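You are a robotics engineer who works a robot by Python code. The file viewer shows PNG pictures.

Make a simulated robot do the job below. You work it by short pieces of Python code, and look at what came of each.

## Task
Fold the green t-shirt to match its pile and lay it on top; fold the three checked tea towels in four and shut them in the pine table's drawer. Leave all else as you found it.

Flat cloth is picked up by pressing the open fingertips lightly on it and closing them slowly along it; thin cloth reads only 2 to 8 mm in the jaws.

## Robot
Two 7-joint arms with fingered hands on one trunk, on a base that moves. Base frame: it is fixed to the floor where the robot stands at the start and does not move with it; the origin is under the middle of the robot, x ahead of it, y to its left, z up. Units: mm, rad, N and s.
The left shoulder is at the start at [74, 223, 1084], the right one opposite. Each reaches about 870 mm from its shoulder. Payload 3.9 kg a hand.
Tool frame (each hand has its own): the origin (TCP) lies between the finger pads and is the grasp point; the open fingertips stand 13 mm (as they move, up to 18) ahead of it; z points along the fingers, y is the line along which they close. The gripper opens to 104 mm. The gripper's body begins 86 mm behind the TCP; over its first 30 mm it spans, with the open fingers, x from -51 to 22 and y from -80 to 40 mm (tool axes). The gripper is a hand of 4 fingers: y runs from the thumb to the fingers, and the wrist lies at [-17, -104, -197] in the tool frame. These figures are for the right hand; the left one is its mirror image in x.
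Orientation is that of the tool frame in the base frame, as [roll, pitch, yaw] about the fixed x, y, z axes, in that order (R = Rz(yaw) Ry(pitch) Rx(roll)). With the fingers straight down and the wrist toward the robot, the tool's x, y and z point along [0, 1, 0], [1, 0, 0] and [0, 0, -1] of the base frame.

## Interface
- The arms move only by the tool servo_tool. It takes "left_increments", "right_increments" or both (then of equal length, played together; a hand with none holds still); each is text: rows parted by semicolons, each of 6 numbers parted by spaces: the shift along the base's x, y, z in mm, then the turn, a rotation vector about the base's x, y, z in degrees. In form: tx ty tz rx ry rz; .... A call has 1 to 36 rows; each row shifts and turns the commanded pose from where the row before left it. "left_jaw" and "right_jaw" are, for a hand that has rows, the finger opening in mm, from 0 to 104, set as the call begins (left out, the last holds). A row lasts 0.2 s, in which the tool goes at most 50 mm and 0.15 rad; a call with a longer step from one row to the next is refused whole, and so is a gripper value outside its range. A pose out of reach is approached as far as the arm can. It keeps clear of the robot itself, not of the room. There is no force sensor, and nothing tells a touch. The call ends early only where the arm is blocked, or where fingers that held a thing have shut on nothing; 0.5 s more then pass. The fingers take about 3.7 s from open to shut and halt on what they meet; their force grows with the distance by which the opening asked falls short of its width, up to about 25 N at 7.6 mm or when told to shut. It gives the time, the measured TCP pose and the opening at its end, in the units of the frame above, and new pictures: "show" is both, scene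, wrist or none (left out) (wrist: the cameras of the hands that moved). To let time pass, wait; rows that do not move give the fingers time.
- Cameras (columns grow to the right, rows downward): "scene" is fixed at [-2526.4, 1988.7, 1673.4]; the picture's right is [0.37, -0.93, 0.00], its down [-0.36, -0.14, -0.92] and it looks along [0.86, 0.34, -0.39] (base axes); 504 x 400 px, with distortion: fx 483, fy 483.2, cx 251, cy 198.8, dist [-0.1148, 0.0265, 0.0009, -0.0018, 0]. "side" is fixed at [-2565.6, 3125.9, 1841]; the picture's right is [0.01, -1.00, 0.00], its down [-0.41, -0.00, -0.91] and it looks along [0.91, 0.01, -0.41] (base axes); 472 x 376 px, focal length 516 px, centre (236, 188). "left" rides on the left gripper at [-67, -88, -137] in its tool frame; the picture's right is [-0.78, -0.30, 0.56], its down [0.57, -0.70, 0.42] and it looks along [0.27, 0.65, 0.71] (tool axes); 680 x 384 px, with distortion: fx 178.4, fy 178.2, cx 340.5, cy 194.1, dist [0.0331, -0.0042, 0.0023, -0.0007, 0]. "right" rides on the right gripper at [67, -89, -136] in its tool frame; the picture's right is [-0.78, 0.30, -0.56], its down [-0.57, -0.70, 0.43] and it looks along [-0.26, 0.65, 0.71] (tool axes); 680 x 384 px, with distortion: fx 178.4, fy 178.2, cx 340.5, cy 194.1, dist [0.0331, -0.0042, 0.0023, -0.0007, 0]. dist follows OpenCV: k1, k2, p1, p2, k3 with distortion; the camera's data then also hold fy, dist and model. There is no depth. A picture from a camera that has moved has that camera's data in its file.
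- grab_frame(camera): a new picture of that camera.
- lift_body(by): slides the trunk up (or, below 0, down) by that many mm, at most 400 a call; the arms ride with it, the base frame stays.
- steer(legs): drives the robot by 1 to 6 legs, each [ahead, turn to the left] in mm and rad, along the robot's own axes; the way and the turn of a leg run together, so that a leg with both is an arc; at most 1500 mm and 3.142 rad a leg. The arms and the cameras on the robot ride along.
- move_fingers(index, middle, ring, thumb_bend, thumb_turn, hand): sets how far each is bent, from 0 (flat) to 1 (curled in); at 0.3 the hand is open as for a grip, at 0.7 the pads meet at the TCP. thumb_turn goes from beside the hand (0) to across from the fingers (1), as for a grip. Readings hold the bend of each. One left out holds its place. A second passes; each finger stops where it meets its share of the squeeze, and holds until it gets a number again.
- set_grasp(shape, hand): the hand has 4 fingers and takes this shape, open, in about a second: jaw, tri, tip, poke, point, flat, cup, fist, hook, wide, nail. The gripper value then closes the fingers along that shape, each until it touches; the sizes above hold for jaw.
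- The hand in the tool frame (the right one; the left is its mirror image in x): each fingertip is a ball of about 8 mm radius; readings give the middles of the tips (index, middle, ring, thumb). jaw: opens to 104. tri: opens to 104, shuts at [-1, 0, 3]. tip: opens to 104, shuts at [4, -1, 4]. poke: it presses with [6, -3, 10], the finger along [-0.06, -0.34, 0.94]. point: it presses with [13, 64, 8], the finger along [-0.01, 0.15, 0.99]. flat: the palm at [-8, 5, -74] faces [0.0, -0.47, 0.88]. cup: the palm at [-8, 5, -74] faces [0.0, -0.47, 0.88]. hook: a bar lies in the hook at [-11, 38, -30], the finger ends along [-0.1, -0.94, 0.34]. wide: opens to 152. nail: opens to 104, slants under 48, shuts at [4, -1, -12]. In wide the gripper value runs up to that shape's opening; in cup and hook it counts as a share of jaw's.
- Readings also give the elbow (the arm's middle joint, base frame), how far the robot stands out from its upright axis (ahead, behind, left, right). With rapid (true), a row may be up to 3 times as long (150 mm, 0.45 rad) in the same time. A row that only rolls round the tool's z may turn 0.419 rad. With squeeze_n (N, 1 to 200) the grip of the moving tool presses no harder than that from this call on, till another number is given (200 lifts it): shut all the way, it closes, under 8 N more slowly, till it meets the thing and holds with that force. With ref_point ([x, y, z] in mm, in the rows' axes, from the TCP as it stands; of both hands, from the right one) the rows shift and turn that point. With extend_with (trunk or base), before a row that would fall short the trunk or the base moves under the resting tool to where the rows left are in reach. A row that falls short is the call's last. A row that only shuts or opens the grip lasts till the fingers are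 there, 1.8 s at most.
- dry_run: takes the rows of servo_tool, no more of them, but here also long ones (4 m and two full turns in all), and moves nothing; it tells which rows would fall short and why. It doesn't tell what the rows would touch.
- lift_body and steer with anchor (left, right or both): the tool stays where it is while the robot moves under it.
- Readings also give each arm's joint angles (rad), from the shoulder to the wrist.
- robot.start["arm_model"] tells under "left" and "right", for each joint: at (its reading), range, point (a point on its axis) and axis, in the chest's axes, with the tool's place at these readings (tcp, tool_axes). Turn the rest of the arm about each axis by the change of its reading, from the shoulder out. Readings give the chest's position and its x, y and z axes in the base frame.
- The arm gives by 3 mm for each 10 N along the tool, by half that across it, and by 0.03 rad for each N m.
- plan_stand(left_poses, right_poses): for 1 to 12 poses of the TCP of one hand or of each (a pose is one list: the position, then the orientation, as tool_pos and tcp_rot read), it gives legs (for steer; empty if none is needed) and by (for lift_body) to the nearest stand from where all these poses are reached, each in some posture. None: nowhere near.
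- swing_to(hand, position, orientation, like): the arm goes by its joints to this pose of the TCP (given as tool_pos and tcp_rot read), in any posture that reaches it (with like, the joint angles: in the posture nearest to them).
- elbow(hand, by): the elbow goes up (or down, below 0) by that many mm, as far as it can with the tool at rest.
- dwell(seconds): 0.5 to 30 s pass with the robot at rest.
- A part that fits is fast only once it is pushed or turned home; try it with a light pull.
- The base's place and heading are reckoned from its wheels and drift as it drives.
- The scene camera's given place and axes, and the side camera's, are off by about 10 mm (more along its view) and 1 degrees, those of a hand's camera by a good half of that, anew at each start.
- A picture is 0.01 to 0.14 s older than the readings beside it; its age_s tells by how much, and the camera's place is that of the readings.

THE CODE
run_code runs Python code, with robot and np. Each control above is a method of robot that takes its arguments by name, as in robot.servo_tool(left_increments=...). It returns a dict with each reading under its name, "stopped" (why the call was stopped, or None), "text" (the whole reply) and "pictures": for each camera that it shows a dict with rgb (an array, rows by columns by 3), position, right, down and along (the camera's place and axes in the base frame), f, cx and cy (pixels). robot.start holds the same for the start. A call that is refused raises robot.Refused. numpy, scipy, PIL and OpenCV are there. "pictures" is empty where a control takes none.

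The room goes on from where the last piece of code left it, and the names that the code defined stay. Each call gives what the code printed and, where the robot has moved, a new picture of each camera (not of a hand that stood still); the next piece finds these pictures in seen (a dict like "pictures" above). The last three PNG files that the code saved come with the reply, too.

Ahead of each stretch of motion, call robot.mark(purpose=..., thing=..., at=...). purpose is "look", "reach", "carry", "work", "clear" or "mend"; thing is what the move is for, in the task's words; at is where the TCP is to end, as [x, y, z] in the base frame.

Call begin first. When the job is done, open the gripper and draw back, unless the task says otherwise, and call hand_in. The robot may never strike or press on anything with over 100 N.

Request:
begin()

```text
The code runs in /workdir/runs/start0.
clock: 0.0
left_tool_pos: [459.0, 88.2, 876.9]
left_tcp_rot: [3.138, 0.0, 1.571]
left_width: 103.8
left_shape: jaw
left_bend: [0.3, 0.3, 0.3, 0.3, 0.98]
left_fingertips: [[-12.9, 58.9, 2.8], [10.7, 59.8, 4.1], [34.9, 60.2, 0.2], [-0.6, -60.1, 1.3]]
left_joint angles: [0.178, -0.115, -0.524, 2.293, -0.372, -1.908, 0.354]
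left_elbow: [145.1, 171.8, 805.9]
right_tool_pos: [438.6, -378.7, 895.4]
right_tcp_rot: [-3.141, -0.005, 1.58]
right_width: 103.8
right_shape: jaw
right_bend: [0.3, 0.3, 0.3, 0.3, 0.98]
right_fingertips: [[12.0, 58.9, 3.5], [-11.4, 59.8, 3.6], [-34.8, 59.1, -0.2], [0.5, -60.0, 0.3]]
right_joint angles: [-0.25, 0.918, 0.389, 2.443, 0.916, -1.501, 0.419]
right_elbow: [35.1, -458.9, 918.0]
trunk travel left (down, up): [-536.0, 404.0]
robot x, y, heading: [2.4, -1.5, -0.0]
stands out: [540.0, 240.0, 290.0, 540.0]
chest position: [0.2, 0.0, 1083.4]
chest axes: [[1.0, 0.0, -0.0001], [0.0, 1.0, 0.0001], [0.0001, -0.0001, 1.0]]
at 0 s; pictures: scene, right, left, side
```

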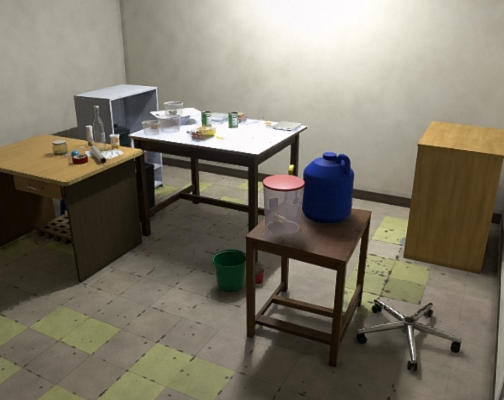

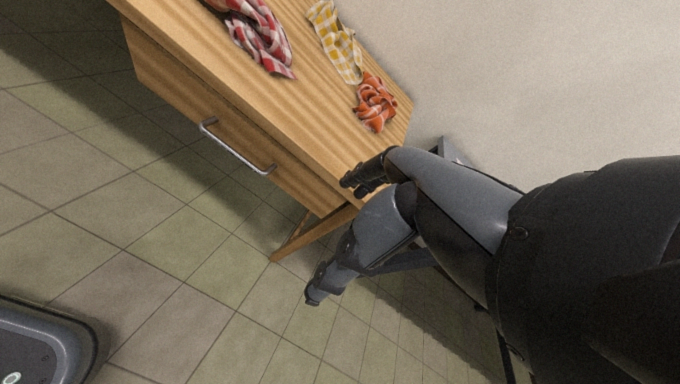

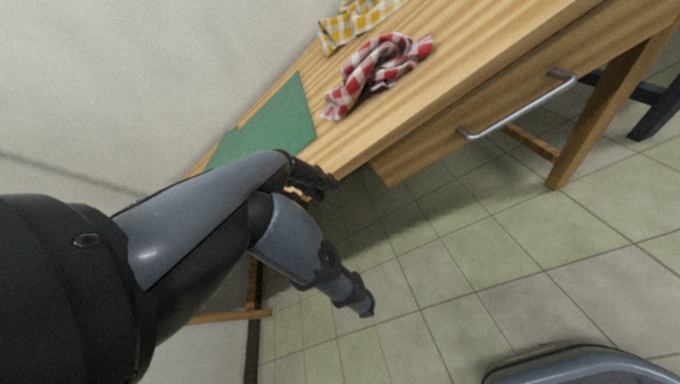

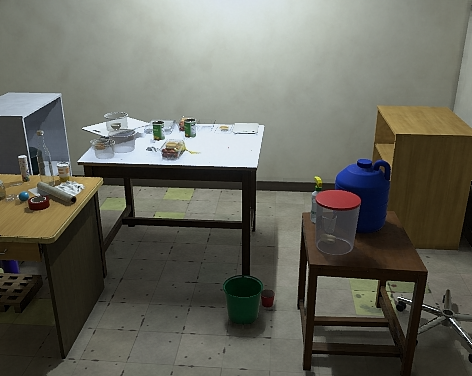

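```python
import json, os
s=robot.start
for k,v in s.items():
    if k=='pictures':
        for c,p in v.items():
            print(c,{a:(b if a!='rgb' else b.shape) for a,b in p.items()})
    elif k!='text': print(k,v)
print([m for m in dir(robot) if not m.startswith('_')])
print(os.getcwd(), os.listdir('.'))
```

```text
stopped None
clock 0.0
left_tool_pos [459.0, 88.2, 876.9]
left_tcp_rot [3.138, 0.0, 1.571]
left_width 103.8
left_shape jaw
left_bend [0.3, 0.3, 0.3, 0.3, 0.98]
left_fingertips [[-12.9, 58.9, 2.8], [10.7, 59.8, 4.1], [34.9, 60.2, 0.2], [-0.6, -60.1, 1.3]]
left_joint angles [0.178, -0.115, -0.524, 2.293, -0.372, -1.908, 0.354]
left_elbow [145.1, 171.8, 805.9]
right_tool_pos [438.6, -378.7, 895.4]
right_tcp_rot [-3.141, -0.005, 1.58]
right_width 103.8
right_shape jaw
right_bend [0.3, 0.3, 0.3, 0.3, 0.98]
right_fingertips [[12.0, 58.9, 3.5], [-11.4, 59.8, 3.6], [-34.8, 59.1, -0.2], [0.5, -60.0, 0.3]]
right_joint angles [-0.25, 0.918, 0.389, 2.443, 0.916, -1.501, 0.419]
right_elbow [35.1, -458.9, 918.0]
trunk travel left (down, up) [-536.0, 404.0]
robot x, y, heading [2.4, -1.5, -0.0]
stands out [540.0, 240.0, 290.0, 540.0]
chest position [0.2, 0.0, 1083.4]
chest axes [[1.0, 0.0, -0.0001], [0.0, 1.0, 0.0001], [0.0001, -0.0001, 1.0]]
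scene {'position': array([-2526.4,  1988.7,  1673.4]), 'right': array([ 0.3694, -0.9293,  0.    ]), 'down': array([-0.3609, -0.1435, -0.9215]), 'along': array([ 0.8563,  0.3404, -0.3883]), 'f': 483.0, 'cx': 251.0, 'cy': 198.8, 'fy': 483.2, 'dist': array([-0.1148,  0.0265,  0.0009, -0.0018,  0.    ]), 'model': 'radial', 'age_s': 0.034, 'rgb': (400, 504, 3)}
right {'position': array([ 349.6, -313.1, 1031.9]), 'right': array([ 0.3028, -0.7761,  0.5532]), 'down': array([-0.6959, -0.5767, -0.4279]), 'along': array([ 0.6511, -0.2554, -0.7147]), 'f': 178.4, 'cx': 340.5, 'cy': 194.1, 'fy': 178.2, 'dist': array([ 0.0331, -0.0042,  0.0023, -0.0007,  0.    ]), 'model': 'radial', 'age_s': 0.023, 'rgb': (384, 680, 3)}
left {'position': array([ 370.4,   20.5, 1012.8]), 'right': array([-0.2941, -0.7761, -0.5579]), 'down': array([-0.7006,  0.5721, -0.4265]), 'along': array([ 0.6501,  0.2654, -0.7119]), 'f': 178.4, 'cx': 340.5, 'cy': 194.1, 'fy': 178.2, 'dist': array([ 0.0331, -0.0042,  0.0023, -0.0007,  0.    ]), 'model': 'radial', 'age_s': 0.021, 'rgb': (384, 680, 3)}
side {'position': array([-2565.6,  3125.9,  1841. ]), 'right': array([ 0.0079, -1.    ,  0.    ]), 'down': array([-0.4057, -0.0032, -0.914 ]), 'along': array([ 0.914 ,  0.0072, -0.4058]), 'f': 516.5, 'cx': 236.0, 'cy': 188.0, 'age_s': 0.037, 'rgb': (376, 472, 3)}
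arm_model {'left': {'at': [0.1775, -0.11502, -0.5243, 2.29266, -0.37193, -1.9073, 0.35465], 'range': [[-1.15192, 2.96706], [-0.40143, 2.56563], [-2.56563, 2.56563], [0.03491, 2.51327], [-2.86234, 2.86234], [-2.00713, 2.00713], [-3.00197, 3.00197]], 'point': [[69.9, 153.7, 0.1], [73.5, 223.1, 0.4], [87.5, 212.8, -84.6], [144.6, 172.5, -276.9], [219.5, 123.5, -207.9], [353.7, 105.3, -10.0], [387.0, 105.3, -53.8]], 'axis': [[0.0, -0.9554, -0.2954], [0.9843, -0.0522, 0.1689], [-0.1618, 0.1191, 0.9796], [-0.5543, -0.8322, 0.0096], [-0.5059, 0.3277, -0.7979], [-0.2762, -0.9379, -0.2101], [-0.6043, -0.0005, 0.7967]], 'slides': [False, False, False, False, False, False, False], 'tcp': [458.8, 88.5, -206.2], 'tool_axes': [[-0.0005, 1.0, 0.0002], [1.0, 0.0005, 0.0032], [0.0032, 0.0002, -1.0]]}, 'right': {'at': [-0.24993, 0.91787, 0.38851, 2.44364, 0.917, -1.50098, 0.41923], 'range': [[-1.15192, 2.96706], [-0.40143, 2.56563], [-2.56563, 2.56563], [0.03491, 2.51327], [-2.86234, 2.86234], [-2.00713, 2.00713], [-3.00197, 3.00197]], 'point': [[69.9, -153.4, 0.1], [64.8, -222.7, 0.7], [47.3, -291.0, -49.9], [34.8, -459.2, -165.7], [136.2, -436.4, -121.0], [334.1, -397.4, 8.6], [367.3, -396.9, -35.3]], 'axis': [[0.0, -0.9553, 0.2956], [-0.9689, 0.0731, 0.2362], [-0.2016, -0.7869, -0.5832], [-0.2346, -0.5393, 0.8088], [0.7656, 0.4102, 0.4956], [0.3329, -0.9118, 0.2405], [0.6026, 0.0095, -0.798]], 'slides': [False, False, False, False, False, False, False], 'tcp': [438.6, -378.7, -187.7], 'tool_axes': [[-0.0087, 0.9999, 0.0053], [1.0, 0.0087, 0.001], [0.001, 0.0053, -1.0]]}}
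['Refused', 'start']
/workdir/runs/start0 ['now.json', '.link', '.new', '.mark', '.shown', 'printed.txt', 'pics']
at 0 s; pictures: none, as the robot has not moved
```

```python
import cv2
from PIL import Image, ImageDraw
from scipy.spatial.transform import Rotation as Rot
np.set_printoptions(precision=1,suppress=True,linewidth=150)
def Kof(p): return np.array([[p['f'],0,p['cx']],[0,p.get('fy',p['f']),p['cy']],[0,0,1.]])
def Rof(p): return np.array([p['right'],p['down'],p['along']],float)
def distof(p): return np.array(p.get('dist',np.zeros(5)),float)
def proj(p,P):
    P=np.atleast_2d(np.array(P,float)); c=(P-p['position'])@Rof(p).T
    z=np.maximum(c[:,2],1e-3); x=c[:,0]/z; y=c[:,1]/z
    k1,k2,p1,p2,k3=distof(p); r2=x*x+y*y
    f=1+k1*r2+k2*r2*r2+k3*r2**3
    xd=x*f+2*p1*x*y+p2*(r2+2*x*x); yd=y*f+p1*(r2+2*y*y)+2*p2*x*y
    uv=np.stack([xd*p['f']+p['cx'],yd*p.get('fy',p['f'])+p['cy']],1)
    uv[(c[:,2]<=1)|(r2>7)]=-1e4
    return uv
def ray(p,uv):
    u=cv2.undistortPointsIter(np.array(uv,float).reshape(1,1,2),Kof(p),distof(p),None,None,(cv2.TERM_CRITERIA_COUNT|cv2.TERM_CRITERIA_EPS,100,1e-9)).ravel()
    d=Rof(p).T@np.array([u[0],u[1],1]); return d/np.linalg.norm(d)
def onz(p,uv,z):
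    d=ray(p,uv); o=np.array(p['position']); return o+d*(z-o[2])/d[2]
def onx(p,uv,x):
    d=ray(p,uv); o=np.array(p['position']); return o+d*(x-o[0])/d[0]
def tri(*obs):
    A=np.zeros((3,3)); b=np.zeros(3)
    for p,uv in obs:
        d=ray(p,uv); M=np.eye(3)-np.outer(d,d); A+=M; b+=M@p['position']
    X=np.linalg.solve(A,b)
    e=[np.linalg.norm(np.cross(X-p['position'],ray(p,uv))) for p,uv in obs]
    return X,np.array(e)
def ortho(p,z,xr,yr,s=1.0,grid=100):
    # picture: up = +x, left = +y
    xs=np.arange(xr[1],xr[0],-1/s); ys=np.arange(yr[1],yr[0],-1/s)
    Y,X=np.meshgrid(ys,xs); P=np.stack([X.ravel(),Y.ravel(),np.full(X.size,z)],1)
    uv=proj(p,P).astype(np.float32)
    im=cv2.remap(p['rgb'],uv[:,0].reshape(X.shape),uv[:,1].reshape(X.shape),cv2.INTER_CUBIC)
    im=np.ascontiguousarray(im)
    if grid:
        ov=im.copy()
        for x in np.arange(np.ceil(xr[0]/grid)*grid,xr[1],grid):
            r=int((xr[1]-x)*s); cv2.line(ov,(0,r),(im.shape[1],r),(0,255,255),1)
        for y in np.arange(np.ceil(yr[0]/grid)*grid,yr[1],grid):
            c=int((yr[1]-y)*s); cv2.line(ov,(c,0),(c,im.shape[0]),(0,255,255),1)
        im=cv2.addWeighted(im,0.72,ov,0.28,0)
        for x in np.arange(np.ceil(xr[0]/grid)*grid,xr[1],grid):
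            r=int((xr[1]-x)*s); cv2.putText(im,str(int(x)),(2,r-2),0,0.4,(0,255,255),1)
        for y in np.arange(np.ceil(yr[0]/grid)*grid,yr[1],grid):
            c=int((yr[1]-y)*s); cv2.putText(im,str(int(y)),(c+2,12),0,0.4,(0,255,255),1)
    return im
def save(im,n): Image.fromarray(im).save(n)
def crop(p,box,s=4,step=20):
    x0,y0,x1,y1=box
    im=cv2.resize(p['rgb'][y0:y1,x0:x1],None,fx=s,fy=s,interpolation=cv2.INTER_CUBIC)
    for u in range((x0//step+1)*step,x1,step):
        c=int((u-x0+.5)*s); cv2.line(im,(c,0),(c,8),(0,255,255),1); cv2.putText(im,str(u),(c-10,20),0,0.38,(0,255,255),1)
    for v in range((y0//step+1)*step,y1,step):
        r=int((v-y0+.5)*s); cv2.line(im,(0,r),(8,r),(0,255,255),1); cv2.putText(im,str(v),(10,r+4),0,0.38,(0,255,255),1)
    for u in range((x0//step+1)*step,x1,step):
        for v in range((y0//step+1)*step,y1,step):
            cv2.circle(im,(int((u-x0+.5)*s),int((v-y0+.5)*s)),1,(0,255,255),-1)
    return im
L0=robot.start['pictures']['left']; R0=robot.start['pictures']['right']
save(crop(L0,(170,0,680,220),3),'a.png'); save(crop(R0,(90,0,500,280),3),'b.png')
```

```text
at 0 s; pictures: a.png, b.png
```

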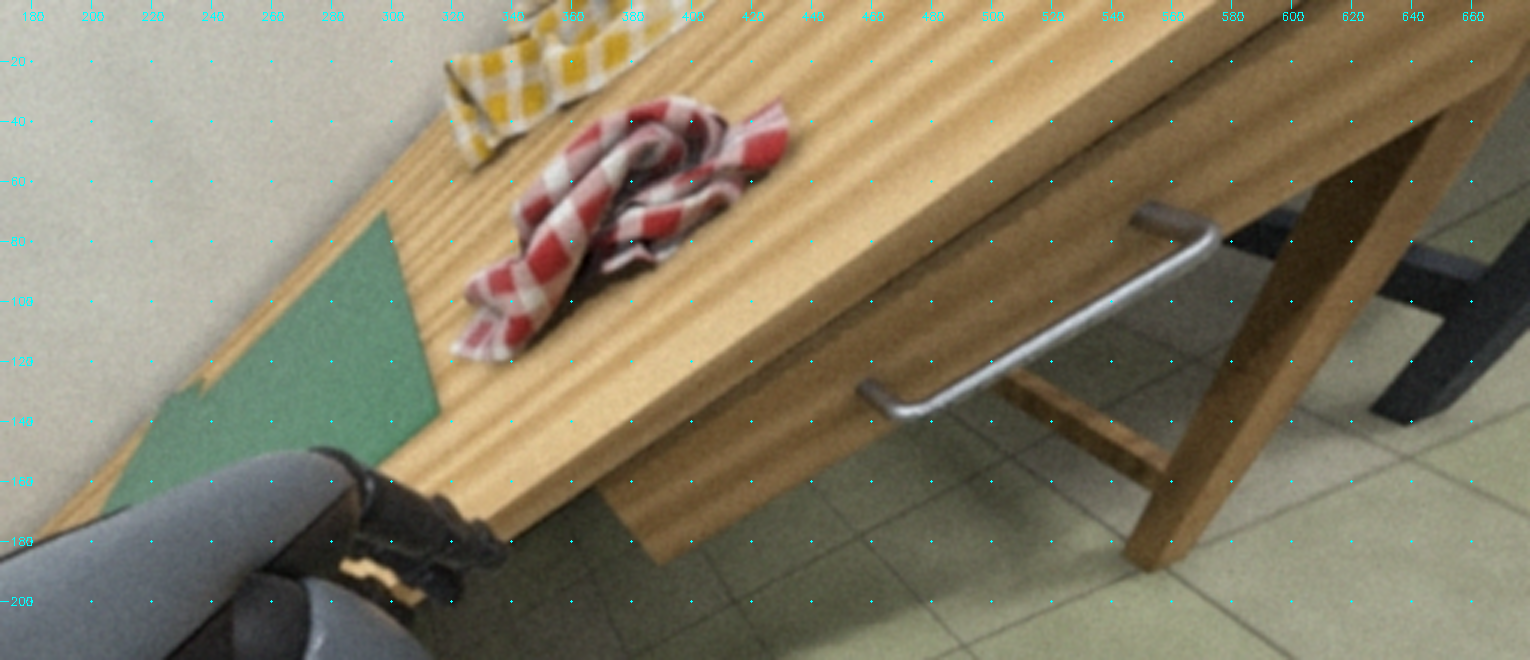

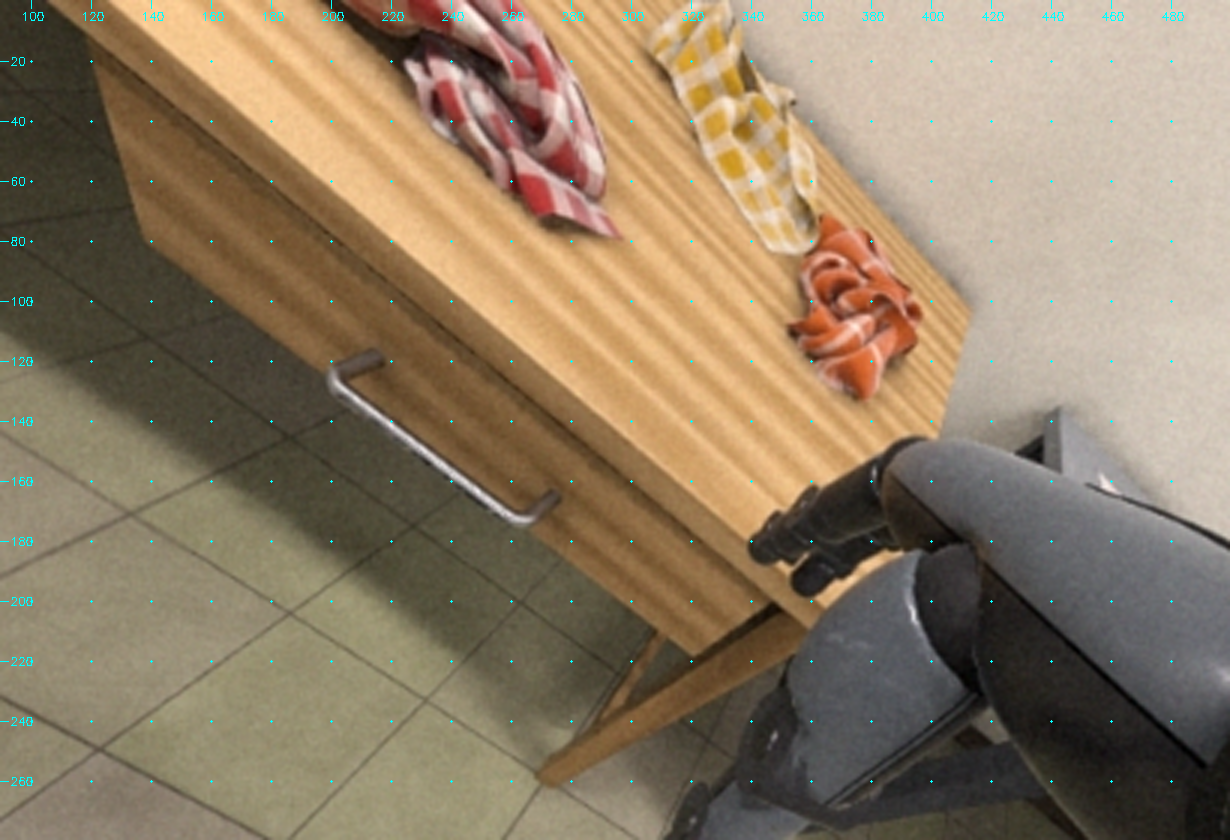

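```python
print('handle left corner',tri((L0,(471,137)),(R0,(201,125))))
print('handle right corner',tri((L0,(574,79)),(R0,(263,172))))
print('handle left root',tri((L0,(458,129)),(R0,(215,118))))
print('handle right root',tri((L0,(550,71)),(R0,(274,165))))
print('drawer BL',tri((L0,(389,188)),(R0,(137,79))))
print('red tip',tri((L0,(430,33)),(R0,(297,79))))
print('leg',tri((L0,(555,190)),(R0,(272,261))))
print('yellow',tri((L0,(327,56)),(R0,(305,16))))
for z in (740,760,780):
  print(z,[onz(L0,u,z) for u in [(330,172),(575,0)]],[onz(R0,u,z) for u in [(118,0),(350,188)]])
```

```text
handle left corner (array([ 576.7, -127.6,  707.8]), array([0.5, 0.5]))
handle right corner (array([ 561.4, -259.8,  712.6]), array([2.7, 2.7]))
handle left root (array([ 608.8, -128.1,  706.8]), array([1.2, 1.2]))
handle right root (array([ 596.6, -265.2,  709.2]), array([0.5, 0.5]))
drawer BL (array([625.6,  35.6, 647.4]), array([0.6, 0.6]))
red tip (array([ 757.9, -193.4,  803.1]), array([0.3, 0.3]))
leg (array([ 623.6, -485.1,  -35.2]), array([0.1, 0.1]))
yellow (array([1085.9,  -47.9,  803.8]), array([5., 5.]))
740 [array([699. , 125.1, 740. ]), array([ 656.1, -347.1,  740. ])] [array([670.7,  85.6, 740. ]), array([ 650.4, -433.7,  740. ])]
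760 [array([674.9, 117.4, 760. ]), array([ 635.2, -320.2,  760. ])] [array([648.7,  58.3, 760. ]), array([ 629.8, -425.4,  760. ])]
780 [array([650.8, 109.8, 780. ]), array([ 614.2, -293.2,  780. ])] [array([626.7,  30.9, 780. ]), array([ 609.2, -417.1,  780. ])]
at 0 s; pictures: none, as the robot has not moved
```

```python
a=ortho(L0,790,(500,1500),(-800,1300),0.6); b=ortho(R0,790,(500,1500),(-800,1300),0.6)
save(np.vstack([a,b]),'a.png')
```

```text
at 0 s; pictures: a.png
```

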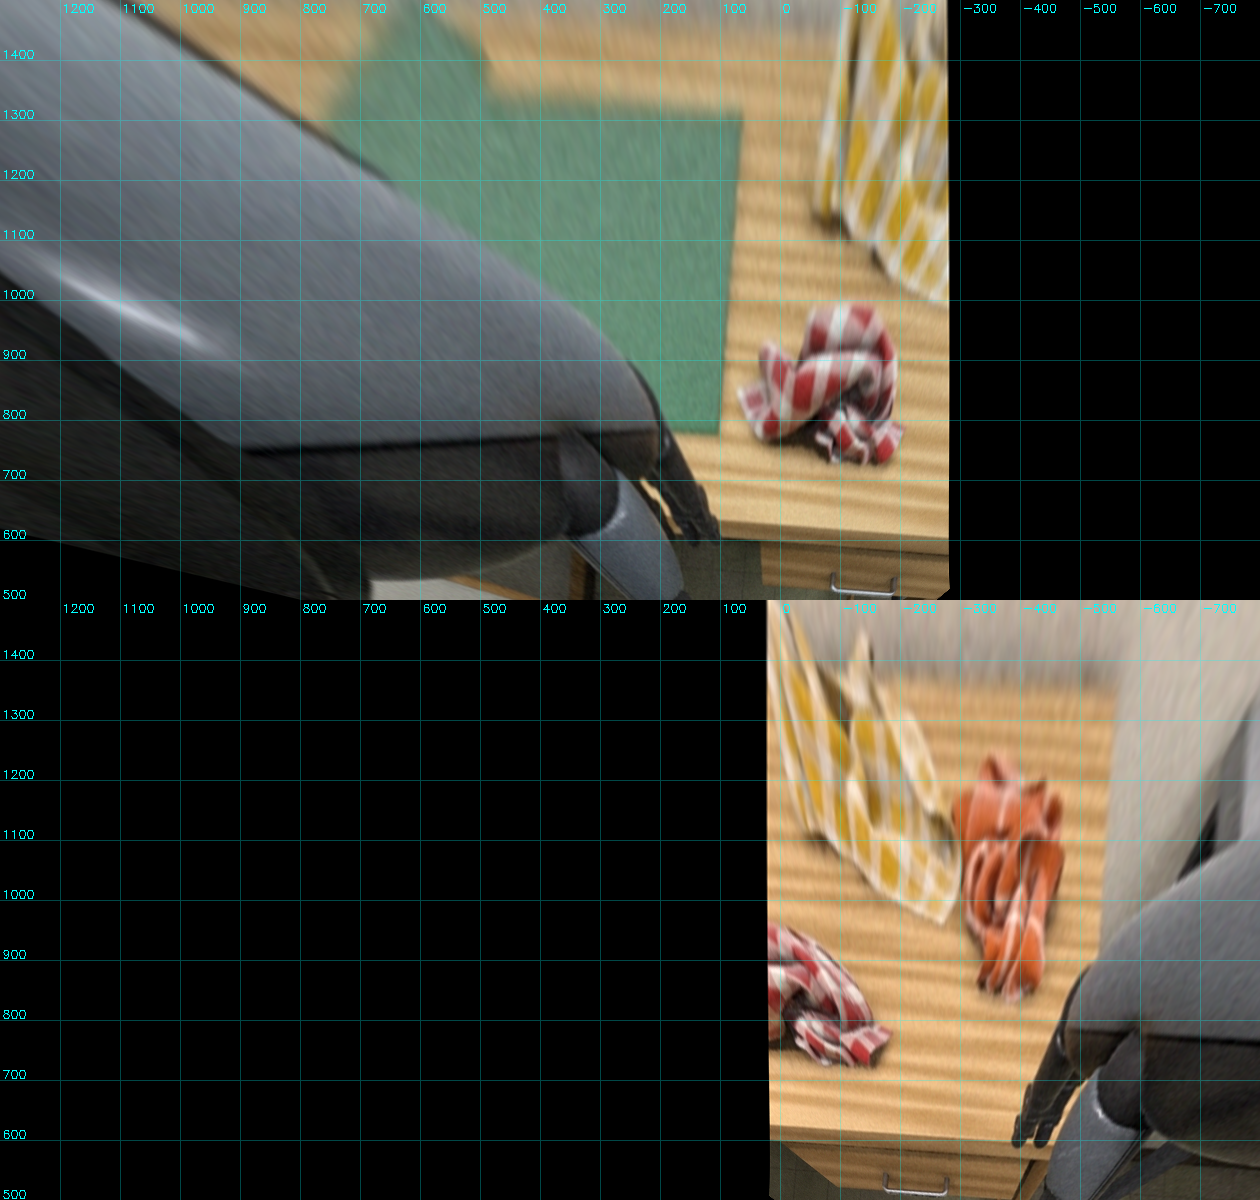

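```python
ST=dict(robot.start)
def upd(r):
    global ST
    for k,v in r.items():
        if k not in('pictures',): ST[k]=v
    return r
def pose(h): return np.array(ST[h+'_tool_pos'],float), Rot.from_euler('xyz',ST[h+'_tcp_rot'])
RD=Rot.from_matrix(np.array([[0,1,0],[1,0,0],[0,0,-1.]]).T)
def ori(yaw=0,pitch=0,roll=0):
    # yaw about z; pitch>0 swings fingers forward (away from wrist); roll about heading axis
    return Rot.from_euler('z',yaw,degrees=True)*Rot.from_euler('y',-pitch,degrees=True)*Rot.from_euler('x',roll,degrees=True)*RD
def rows_txt(Ps,Rs):
    out=[]
    for i in range(1,len(Ps)):
        d=Ps[i]-Ps[i-1]; w=(Rs[i]*Rs[i-1].inv()).as_rotvec(degrees=True)
        out.append(' '.join('%.3f'%v for v in [*d,*w]))
    return '; '.join(out)
def dry(**kw):
    a={}
    for h,wps in kw.items():
        p,r=pose(h); a[h+'_increments']=rows_txt([p]+[np.array(w[0],float) for w in wps],[r]+[w[1] for w in wps])
    return robot.dry_run(**a)
r=dry(left=[([560,330,1250],ori(35))],right=[([560,-330,1250],ori(-15))]); print(r['text']); print(r.keys())
r=dry(left=[([560,330,1300],ori(35,15))],right=[([560,-330,1300],ori(-15,15))]); print(r['text'])
print(open('now.json').read()[:500])
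```

```text
every row is in reach
left fingertips at the last pose, as now bent (base frame): [[615.0, 354.0, 1247.0], [603.0, 374.0, 1246.0], [589.0, 393.0, 1250.0], [511.0, 296.0, 1249.0]]
right fingertips at the last pose, as now bent (base frame): [[620.0, -334.0, 1247.0], [615.0, -356.0, 1246.0], [608.0, -379.0, 1250.0], [502.0, -315.0, 1249.0]]
dict_keys(['stopped', 'text', 'every row is in reach', 'left fingertips at the last pose, as now bent (base frame)', 'right fingertips at the last pose, as now bent (base frame)', 'pictures'])
every row is in reach
left fingertips at the last pose, as now bent (base frame): [[614.0, 354.0, 1312.0], [602.0, 373.0, 1312.0], [587.0, 392.0, 1316.0], [513.0, 297.0, 1284.0]]
right fingertips at the last pose, as now bent (base frame): [[619.0, -333.0, 1313.0], [614.0, -356.0, 1312.0], [606.0, -379.0, 1315.0], [504.0, -315.0, 1283.0]]
{"scene": "pics/001_scene", "right": "pics/001_right", "left": "pics/001_left", "side": "pics/001_side"}
at 0 s; pictures: scene, side
```

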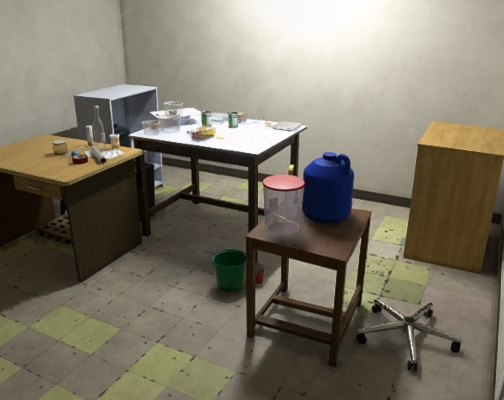

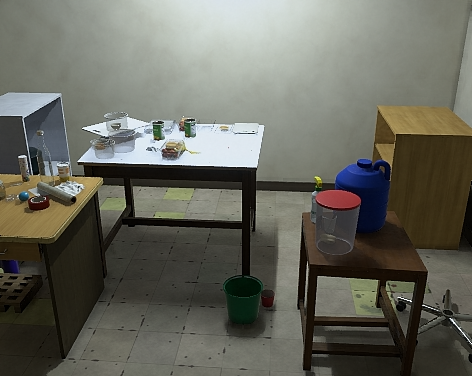

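```python
from scipy.spatial.transform import Slerp
CMD={h:pose(h) for h in('left','right')}
HIST=[]
def sync(*hs):
    for h in (hs or ('left','right')): CMD[h]=pose(h)
def sample(keys,v,w,ease=True,smooth=0,nmin=1):
    # keys: {hand:[(p,R),...]} same number of waypoints, first = current
    hs=list(keys); n=len(keys[hs[0]])
    vs=v if hasattr(v,'__len__') else [v]*(n-1)
    T=[0]
    for i in range(1,n):
        t=1e-3
        for h in hs:
            a,b=keys[h][i-1],keys[h][i]
            t=max(t,np.linalg.norm(b[0]-a[0])/vs[i-1],(b[1]*a[1].inv()).magnitude()/w)
        T.append(T[-1]+t)
    T=np.array(T); tot=T[-1]
    ra=min(1.5,tot/2) if ease else 0
    N=max(nmin,int(np.ceil(tot+ra)))
    u=np.linspace(0,tot+ra,N+1)
    if ra>0:
        s=np.where(u<ra,u*u/(2*ra),np.where(u>tot,tot-(tot+ra-u)**2/(2*ra),u-ra/2))
    else: s=u
    s=np.clip(s,0,tot)
    out={}
    for h in hs:
        P=np.array([k[0] for k in keys[h]]); 
        f=lambda q:np.stack([np.interp(q,T,P[:,j]) for j in range(3)],1)
        Ps=f(s)
        if smooth:
            hw=np.minimum(smooth,np.minimum(s,tot-s))
            Ps=np.mean([f(s+hw*k) for k in np.linspace(-1,1,9)],0)
        Rs=Slerp(T,Rot.concatenate([k[1] for k in keys[h]]))(s)
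        out[h]=(Ps,Rs)
    return out,N
def build(left,right):
    keys={}
    for h,wps in(('left',left),('right',right)):
        if wps is None: continue
        if isinstance(wps,tuple): wps=[wps]
        ks=[CMD[h]]
        for q in wps:
            p=ks[-1][0] if q[0] is None else np.array(q[0],float)
            r=ks[-1][1] if len(q)<2 or q[1] is None else q[1]
            ks.append((p,r))
        keys[h]=ks
    m=max(len(k) for k in keys.values())
    for h in keys:
        while len(keys[h])<m: keys[h].append(keys[h][-1])
    return keys
def status():
    for h in('left','right'):
        p,r=pose(h)
        print(h,'p',p,'err',p-CMD[h][0],'rerr %.1f'%np.degrees((r*CMD[h][1].inv()).magnitude()),'w',ST[h+'_width'],'elb',ST[h+'_elbow'],'q',ST[h+'_joint angles'])
    print('t',ST['clock'],'base',ST['robot x, y, heading'],'chest',ST['chest position'])
def move(left=None,right=None,v=45,w=0.135,lj=None,rj=None,smooth=0.8,ease=True,nmin=1,test=False,quiet=False,**kw):
    keys=build(left,right); out,N=sample(keys,v,w,ease,smooth,nmin)
    if test:
        idx=np.unique(np.round(np.linspace(0,N,min(N,36)+1)).astype(int))
        r=robot.dry_run(**{h+'_increments':rows_txt(out[h][0][idx],out[h][1][idx]) for h in out}); print(N,'rows:',r['text'].split('\nleft fingertips')[0].split('\nright fingertips')[0]); return r
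    nch=int(np.ceil(N/36)); cuts=np.round(np.linspace(0,N,nch+1)).astype(int)
    for c in range(nch):
        i,j=cuts[c],cuts[c+1]
        a={h+'_increments':rows_txt(out[h][0][i:j+1],out[h][1][i:j+1]) for h in out}
        if c==0:
            if lj is not None: a['left_jaw']=lj
            if rj is not None: a['right_jaw']=rj
        r=upd(robot.servo_tool(**a,**kw))
        for h in out: CMD[h]=(out[h][0][j],out[h][1][int(j)])
        if r['stopped']:
            print('STOPPED',r['stopped']); status(); sync(*out); raise RuntimeError('stopped')
    if not quiet: status()
    return r
PICS={}
def grab(h,name=None):
    p=robot.grab_frame(camera=h); p=p['pictures'][h] if 'pictures' in p else p
    p=dict(p); p['tool']=pose(h); p['hand']=h; p['base']=list(ST['robot x, y, heading'])
    if name: PICS[name]=p
    return p
for h,p,n in(('left',L0,'L0'),('right',R0,'R0')):
    p['tool']=pose(h); p['hand']=h; p['base']=list(ST['robot x, y, heading']); PICS[n]=p
robot.mark(purpose='look',thing='green t-shirt, its pile and the tea towels',at=[600,330,1280])
r=move(left=([600,330,1280],ori(40)),right=([600,-300,1280],ori(-10)))
print(r['text'])
L1=grab('left','L1'); R1=grab('right','R1')
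```

```text
left p [ 600.   331.  1280.3] err [0.  1.  0.3] rerr 0.3 w 103.8 elb [263.1, 396.9, 1254.9] q [1.962, 1.239, -1.18, 1.384, 1.328, -1.923, 1.117]
right p [ 599.8 -299.7 1280.2] err [-0.2  0.3  0.2] rerr 0.2 w 103.8 elb [282.0, -404.9, 1216.1] q [1.712, 1.194, -0.75, 1.429, 1.319, -1.873, 0.698]
t 4.8 base [2.4, -1.5, -0.0] chest [0.2, 0.1, 1083.6]
clock: 4.8
left_tool_pos: [600.0, 331.0, 1280.3]
left_tcp_rot: [-3.136, 0.002, 2.269]
left_width: 103.8
left_shape: jaw
left_bend: [0.3, 0.3, 0.3, 0.3, 0.98]
left_fingertips: [[-12.9, 58.9, 2.8], [10.7, 59.8, 4.1], [34.9, 60.2, 0.2], [-0.6, -60.1, 1.3]]
left_joint angles: [1.962, 1.239, -1.18, 1.384, 1.328, -1.923, 1.117]
left_elbow: [263.1, 396.9, 1254.9]
right_tool_pos: [599.8, -299.7, 1280.2]
right_tcp_rot: [-3.141, 0.004, 1.396]
right_width: 103.8
right_shape: jaw
right_bend: [0.3, 0.3, 0.3, 0.3, 0.98]
right_fingertips: [[12.0, 58.9, 3.5], [-11.4, 59.8, 3.6], [-35.0, 59.5, 0.8], [0.5, -60.0, 0.3]]
right_joint angles: [1.712, 1.194, -0.75, 1.429, 1.319, -1.873, 0.698]
right_elbow: [282.0, -404.9, 1216.1]
left joints allow a turn about the tool's z of: [1.745, -1.047]
right joints allow a turn about the tool's z of: [1.571, -1.396]
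trunk travel left (down, up): [-536.0, 404.0]
robot x, y, heading: [2.4, -1.5, -0.0]
stands out: [680.0, 240.0, 460.0, 480.0]
chest position: [0.2, 0.1, 1083.6]
chest axes: [[1.0, 0.0, -0.0002], [0.0, 1.0, 0.0001], [0.0002, -0.0001, 1.0]]
at 5 s; pictures: scene, right, left, side
```

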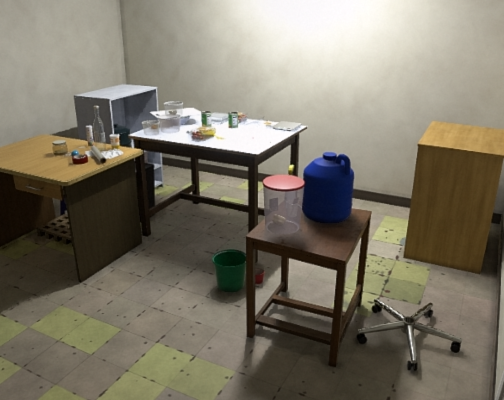

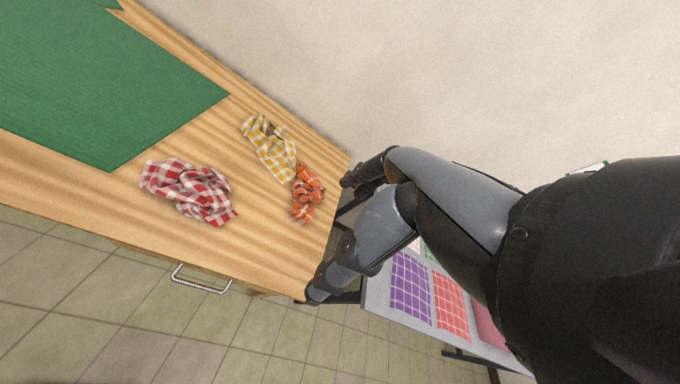

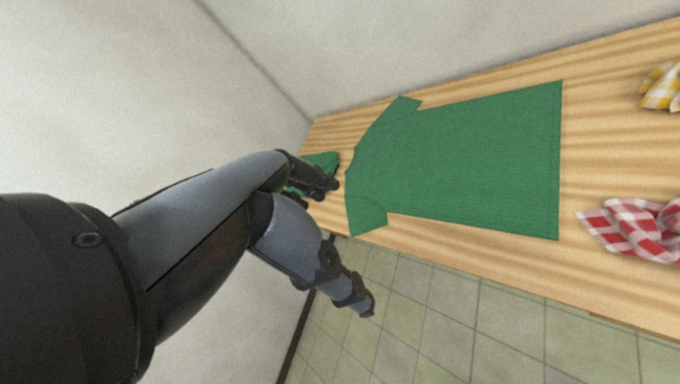

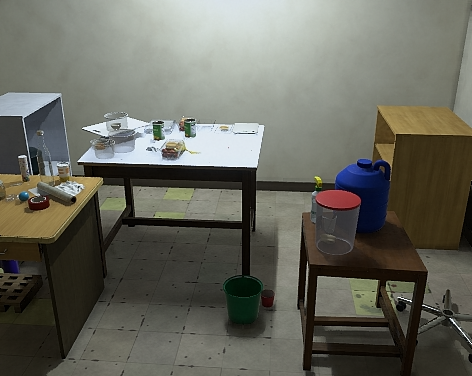

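```python
a=ortho(L1,790,(500,1500),(-700,1600),0.6); b=ortho(R1,790,(500,1500),(-700,1600),0.6)
save(np.vstack([a,b]),'a.png')
save(crop(L1,(270,60,680,290),3),'b.png'); save(crop(R1,(0,0,640,384),2,40),'c.png')
```

```text
at 5 s; pictures: a.png, b.png, c.png
```

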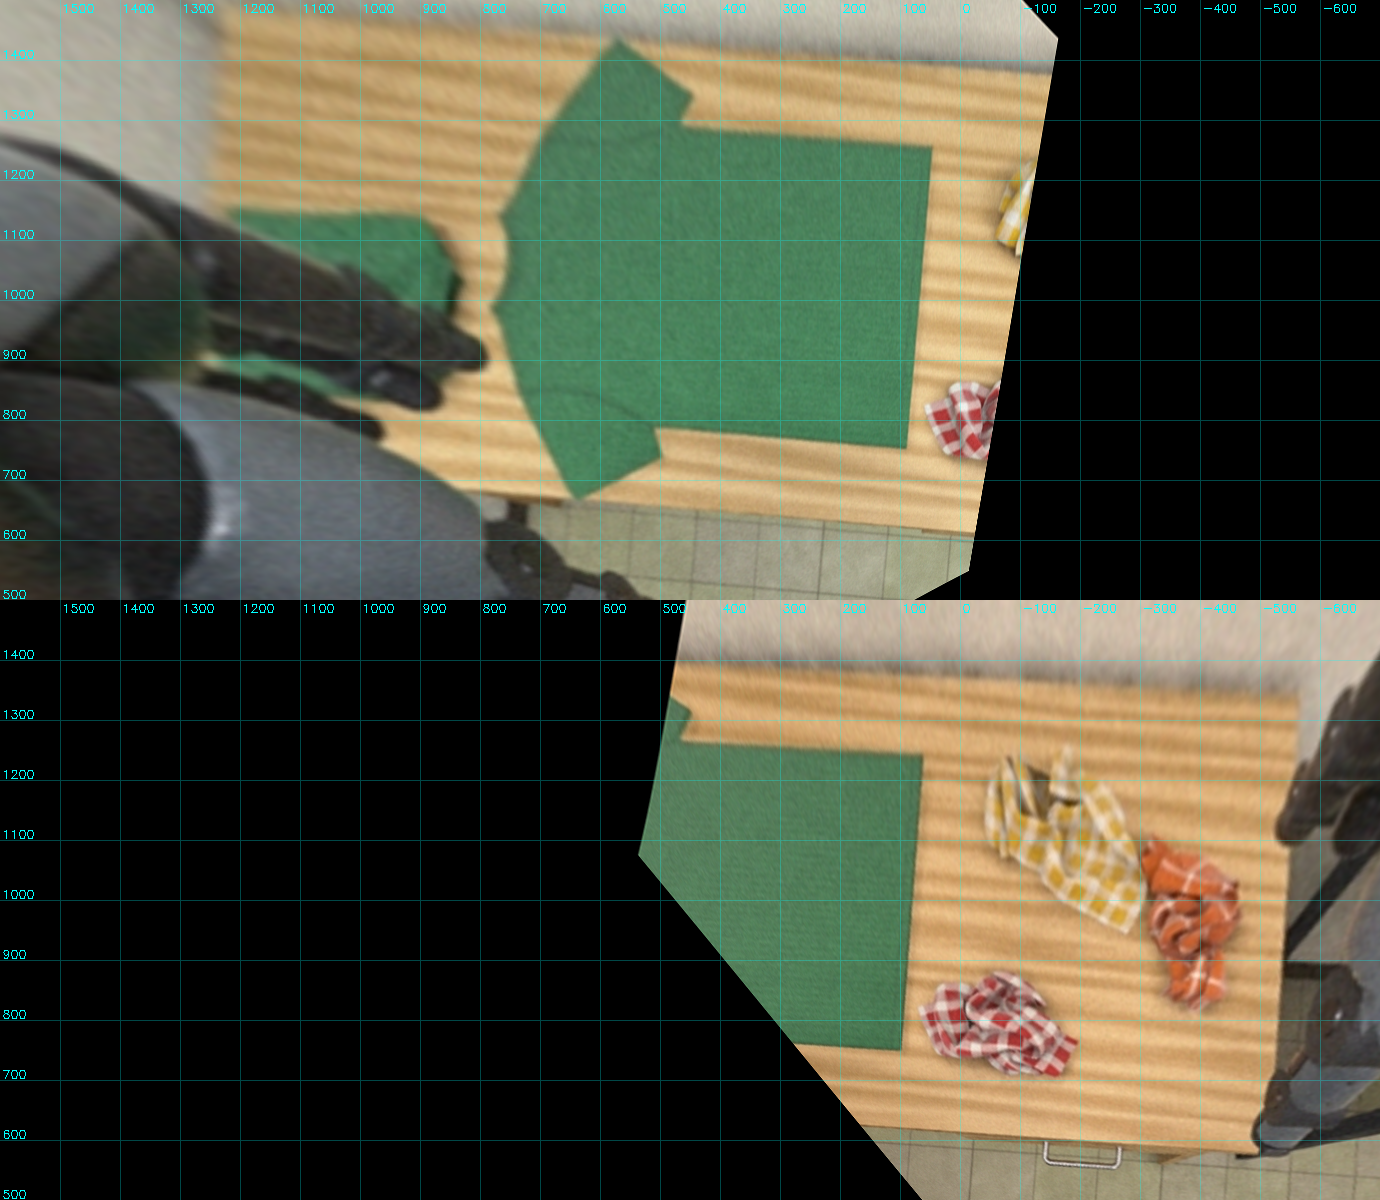

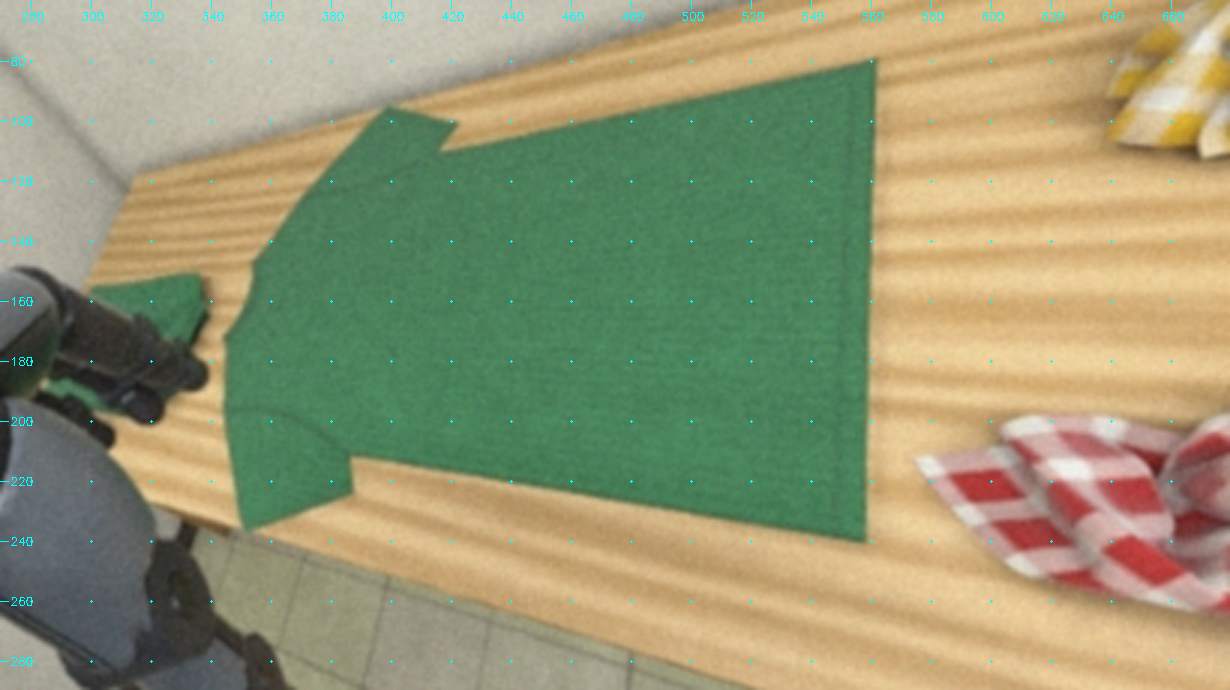

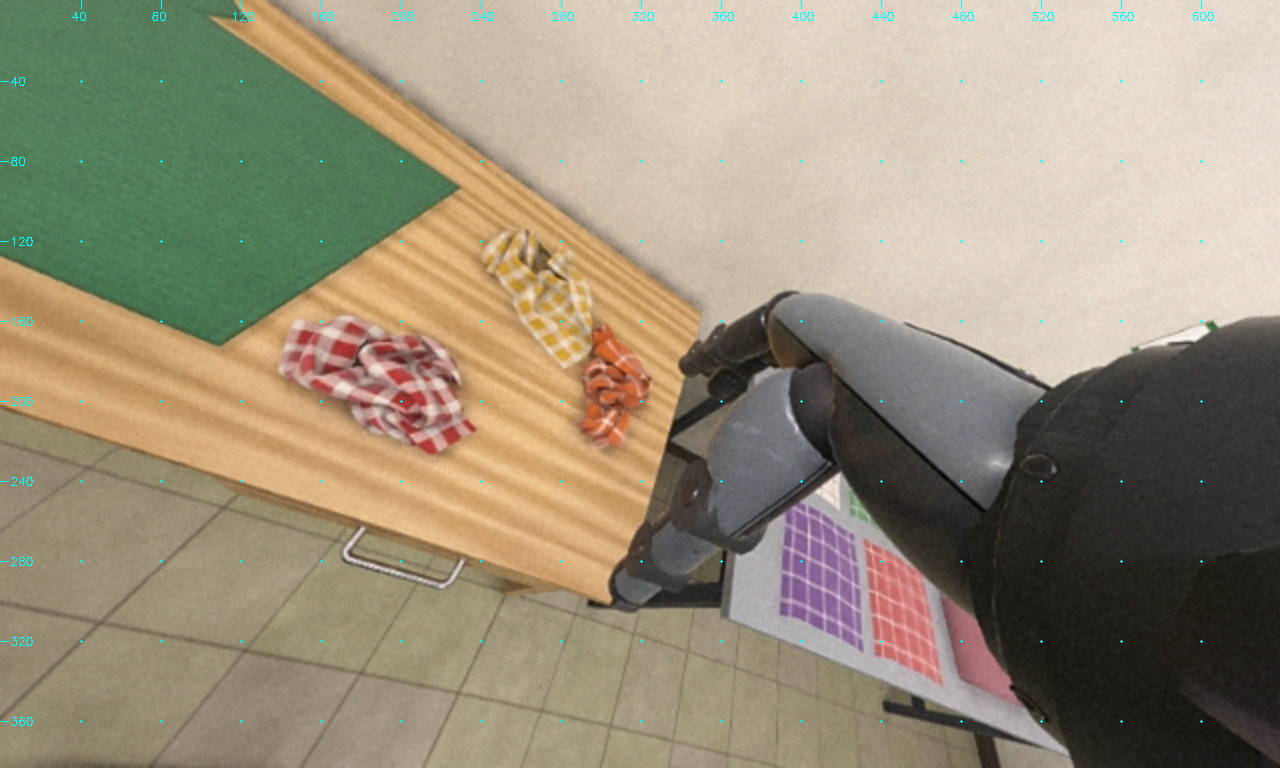

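```python
ims=[ortho(p,0,(-100,1100),(-900,900),0.4,200) for p in (L0,R0,L1,R1)]
save(np.vstack([np.hstack(ims[:2]),np.hstack(ims[2:])]),'a.png')
save(np.hstack([crop(L0,(250,130,400,330),4),crop(R0,(280,130,430,330),4)]),'b.png')
for h,p in(('left',L1),('right',R1)):
    P,Rr=p['tool']; tips=Rr.apply(np.array(ST[h+'_fingertips']))+P
    print(h,proj(p,tips), 'cam in tool',Rr.inv().apply(p['position']-P), Rr.inv().apply(Rof(p))*100)
```

```text
left [[333.1 182.8]
 [318.7 194.3]
 [302.  203.9]
 [362.2 297.1]] cam in tool [ -67.7  -88.8 -136.1] [[-77.5 -29.6  55.8]
 [ 57.3 -70.1  42.4]
 [ 26.6  64.8  71.3]]
right [[347.9 183.7]
 [362.8 194.6]
 [378.4 204.7]
 [319.1 297.4]] cam in tool [  67.3  -88.5 -136.2] [[-77.6  29.6 -55.7]
 [-57.3 -70.1  42.5]
 [-26.5  64.9  71.3]]
at 5 s; pictures: a.png, b.png
```

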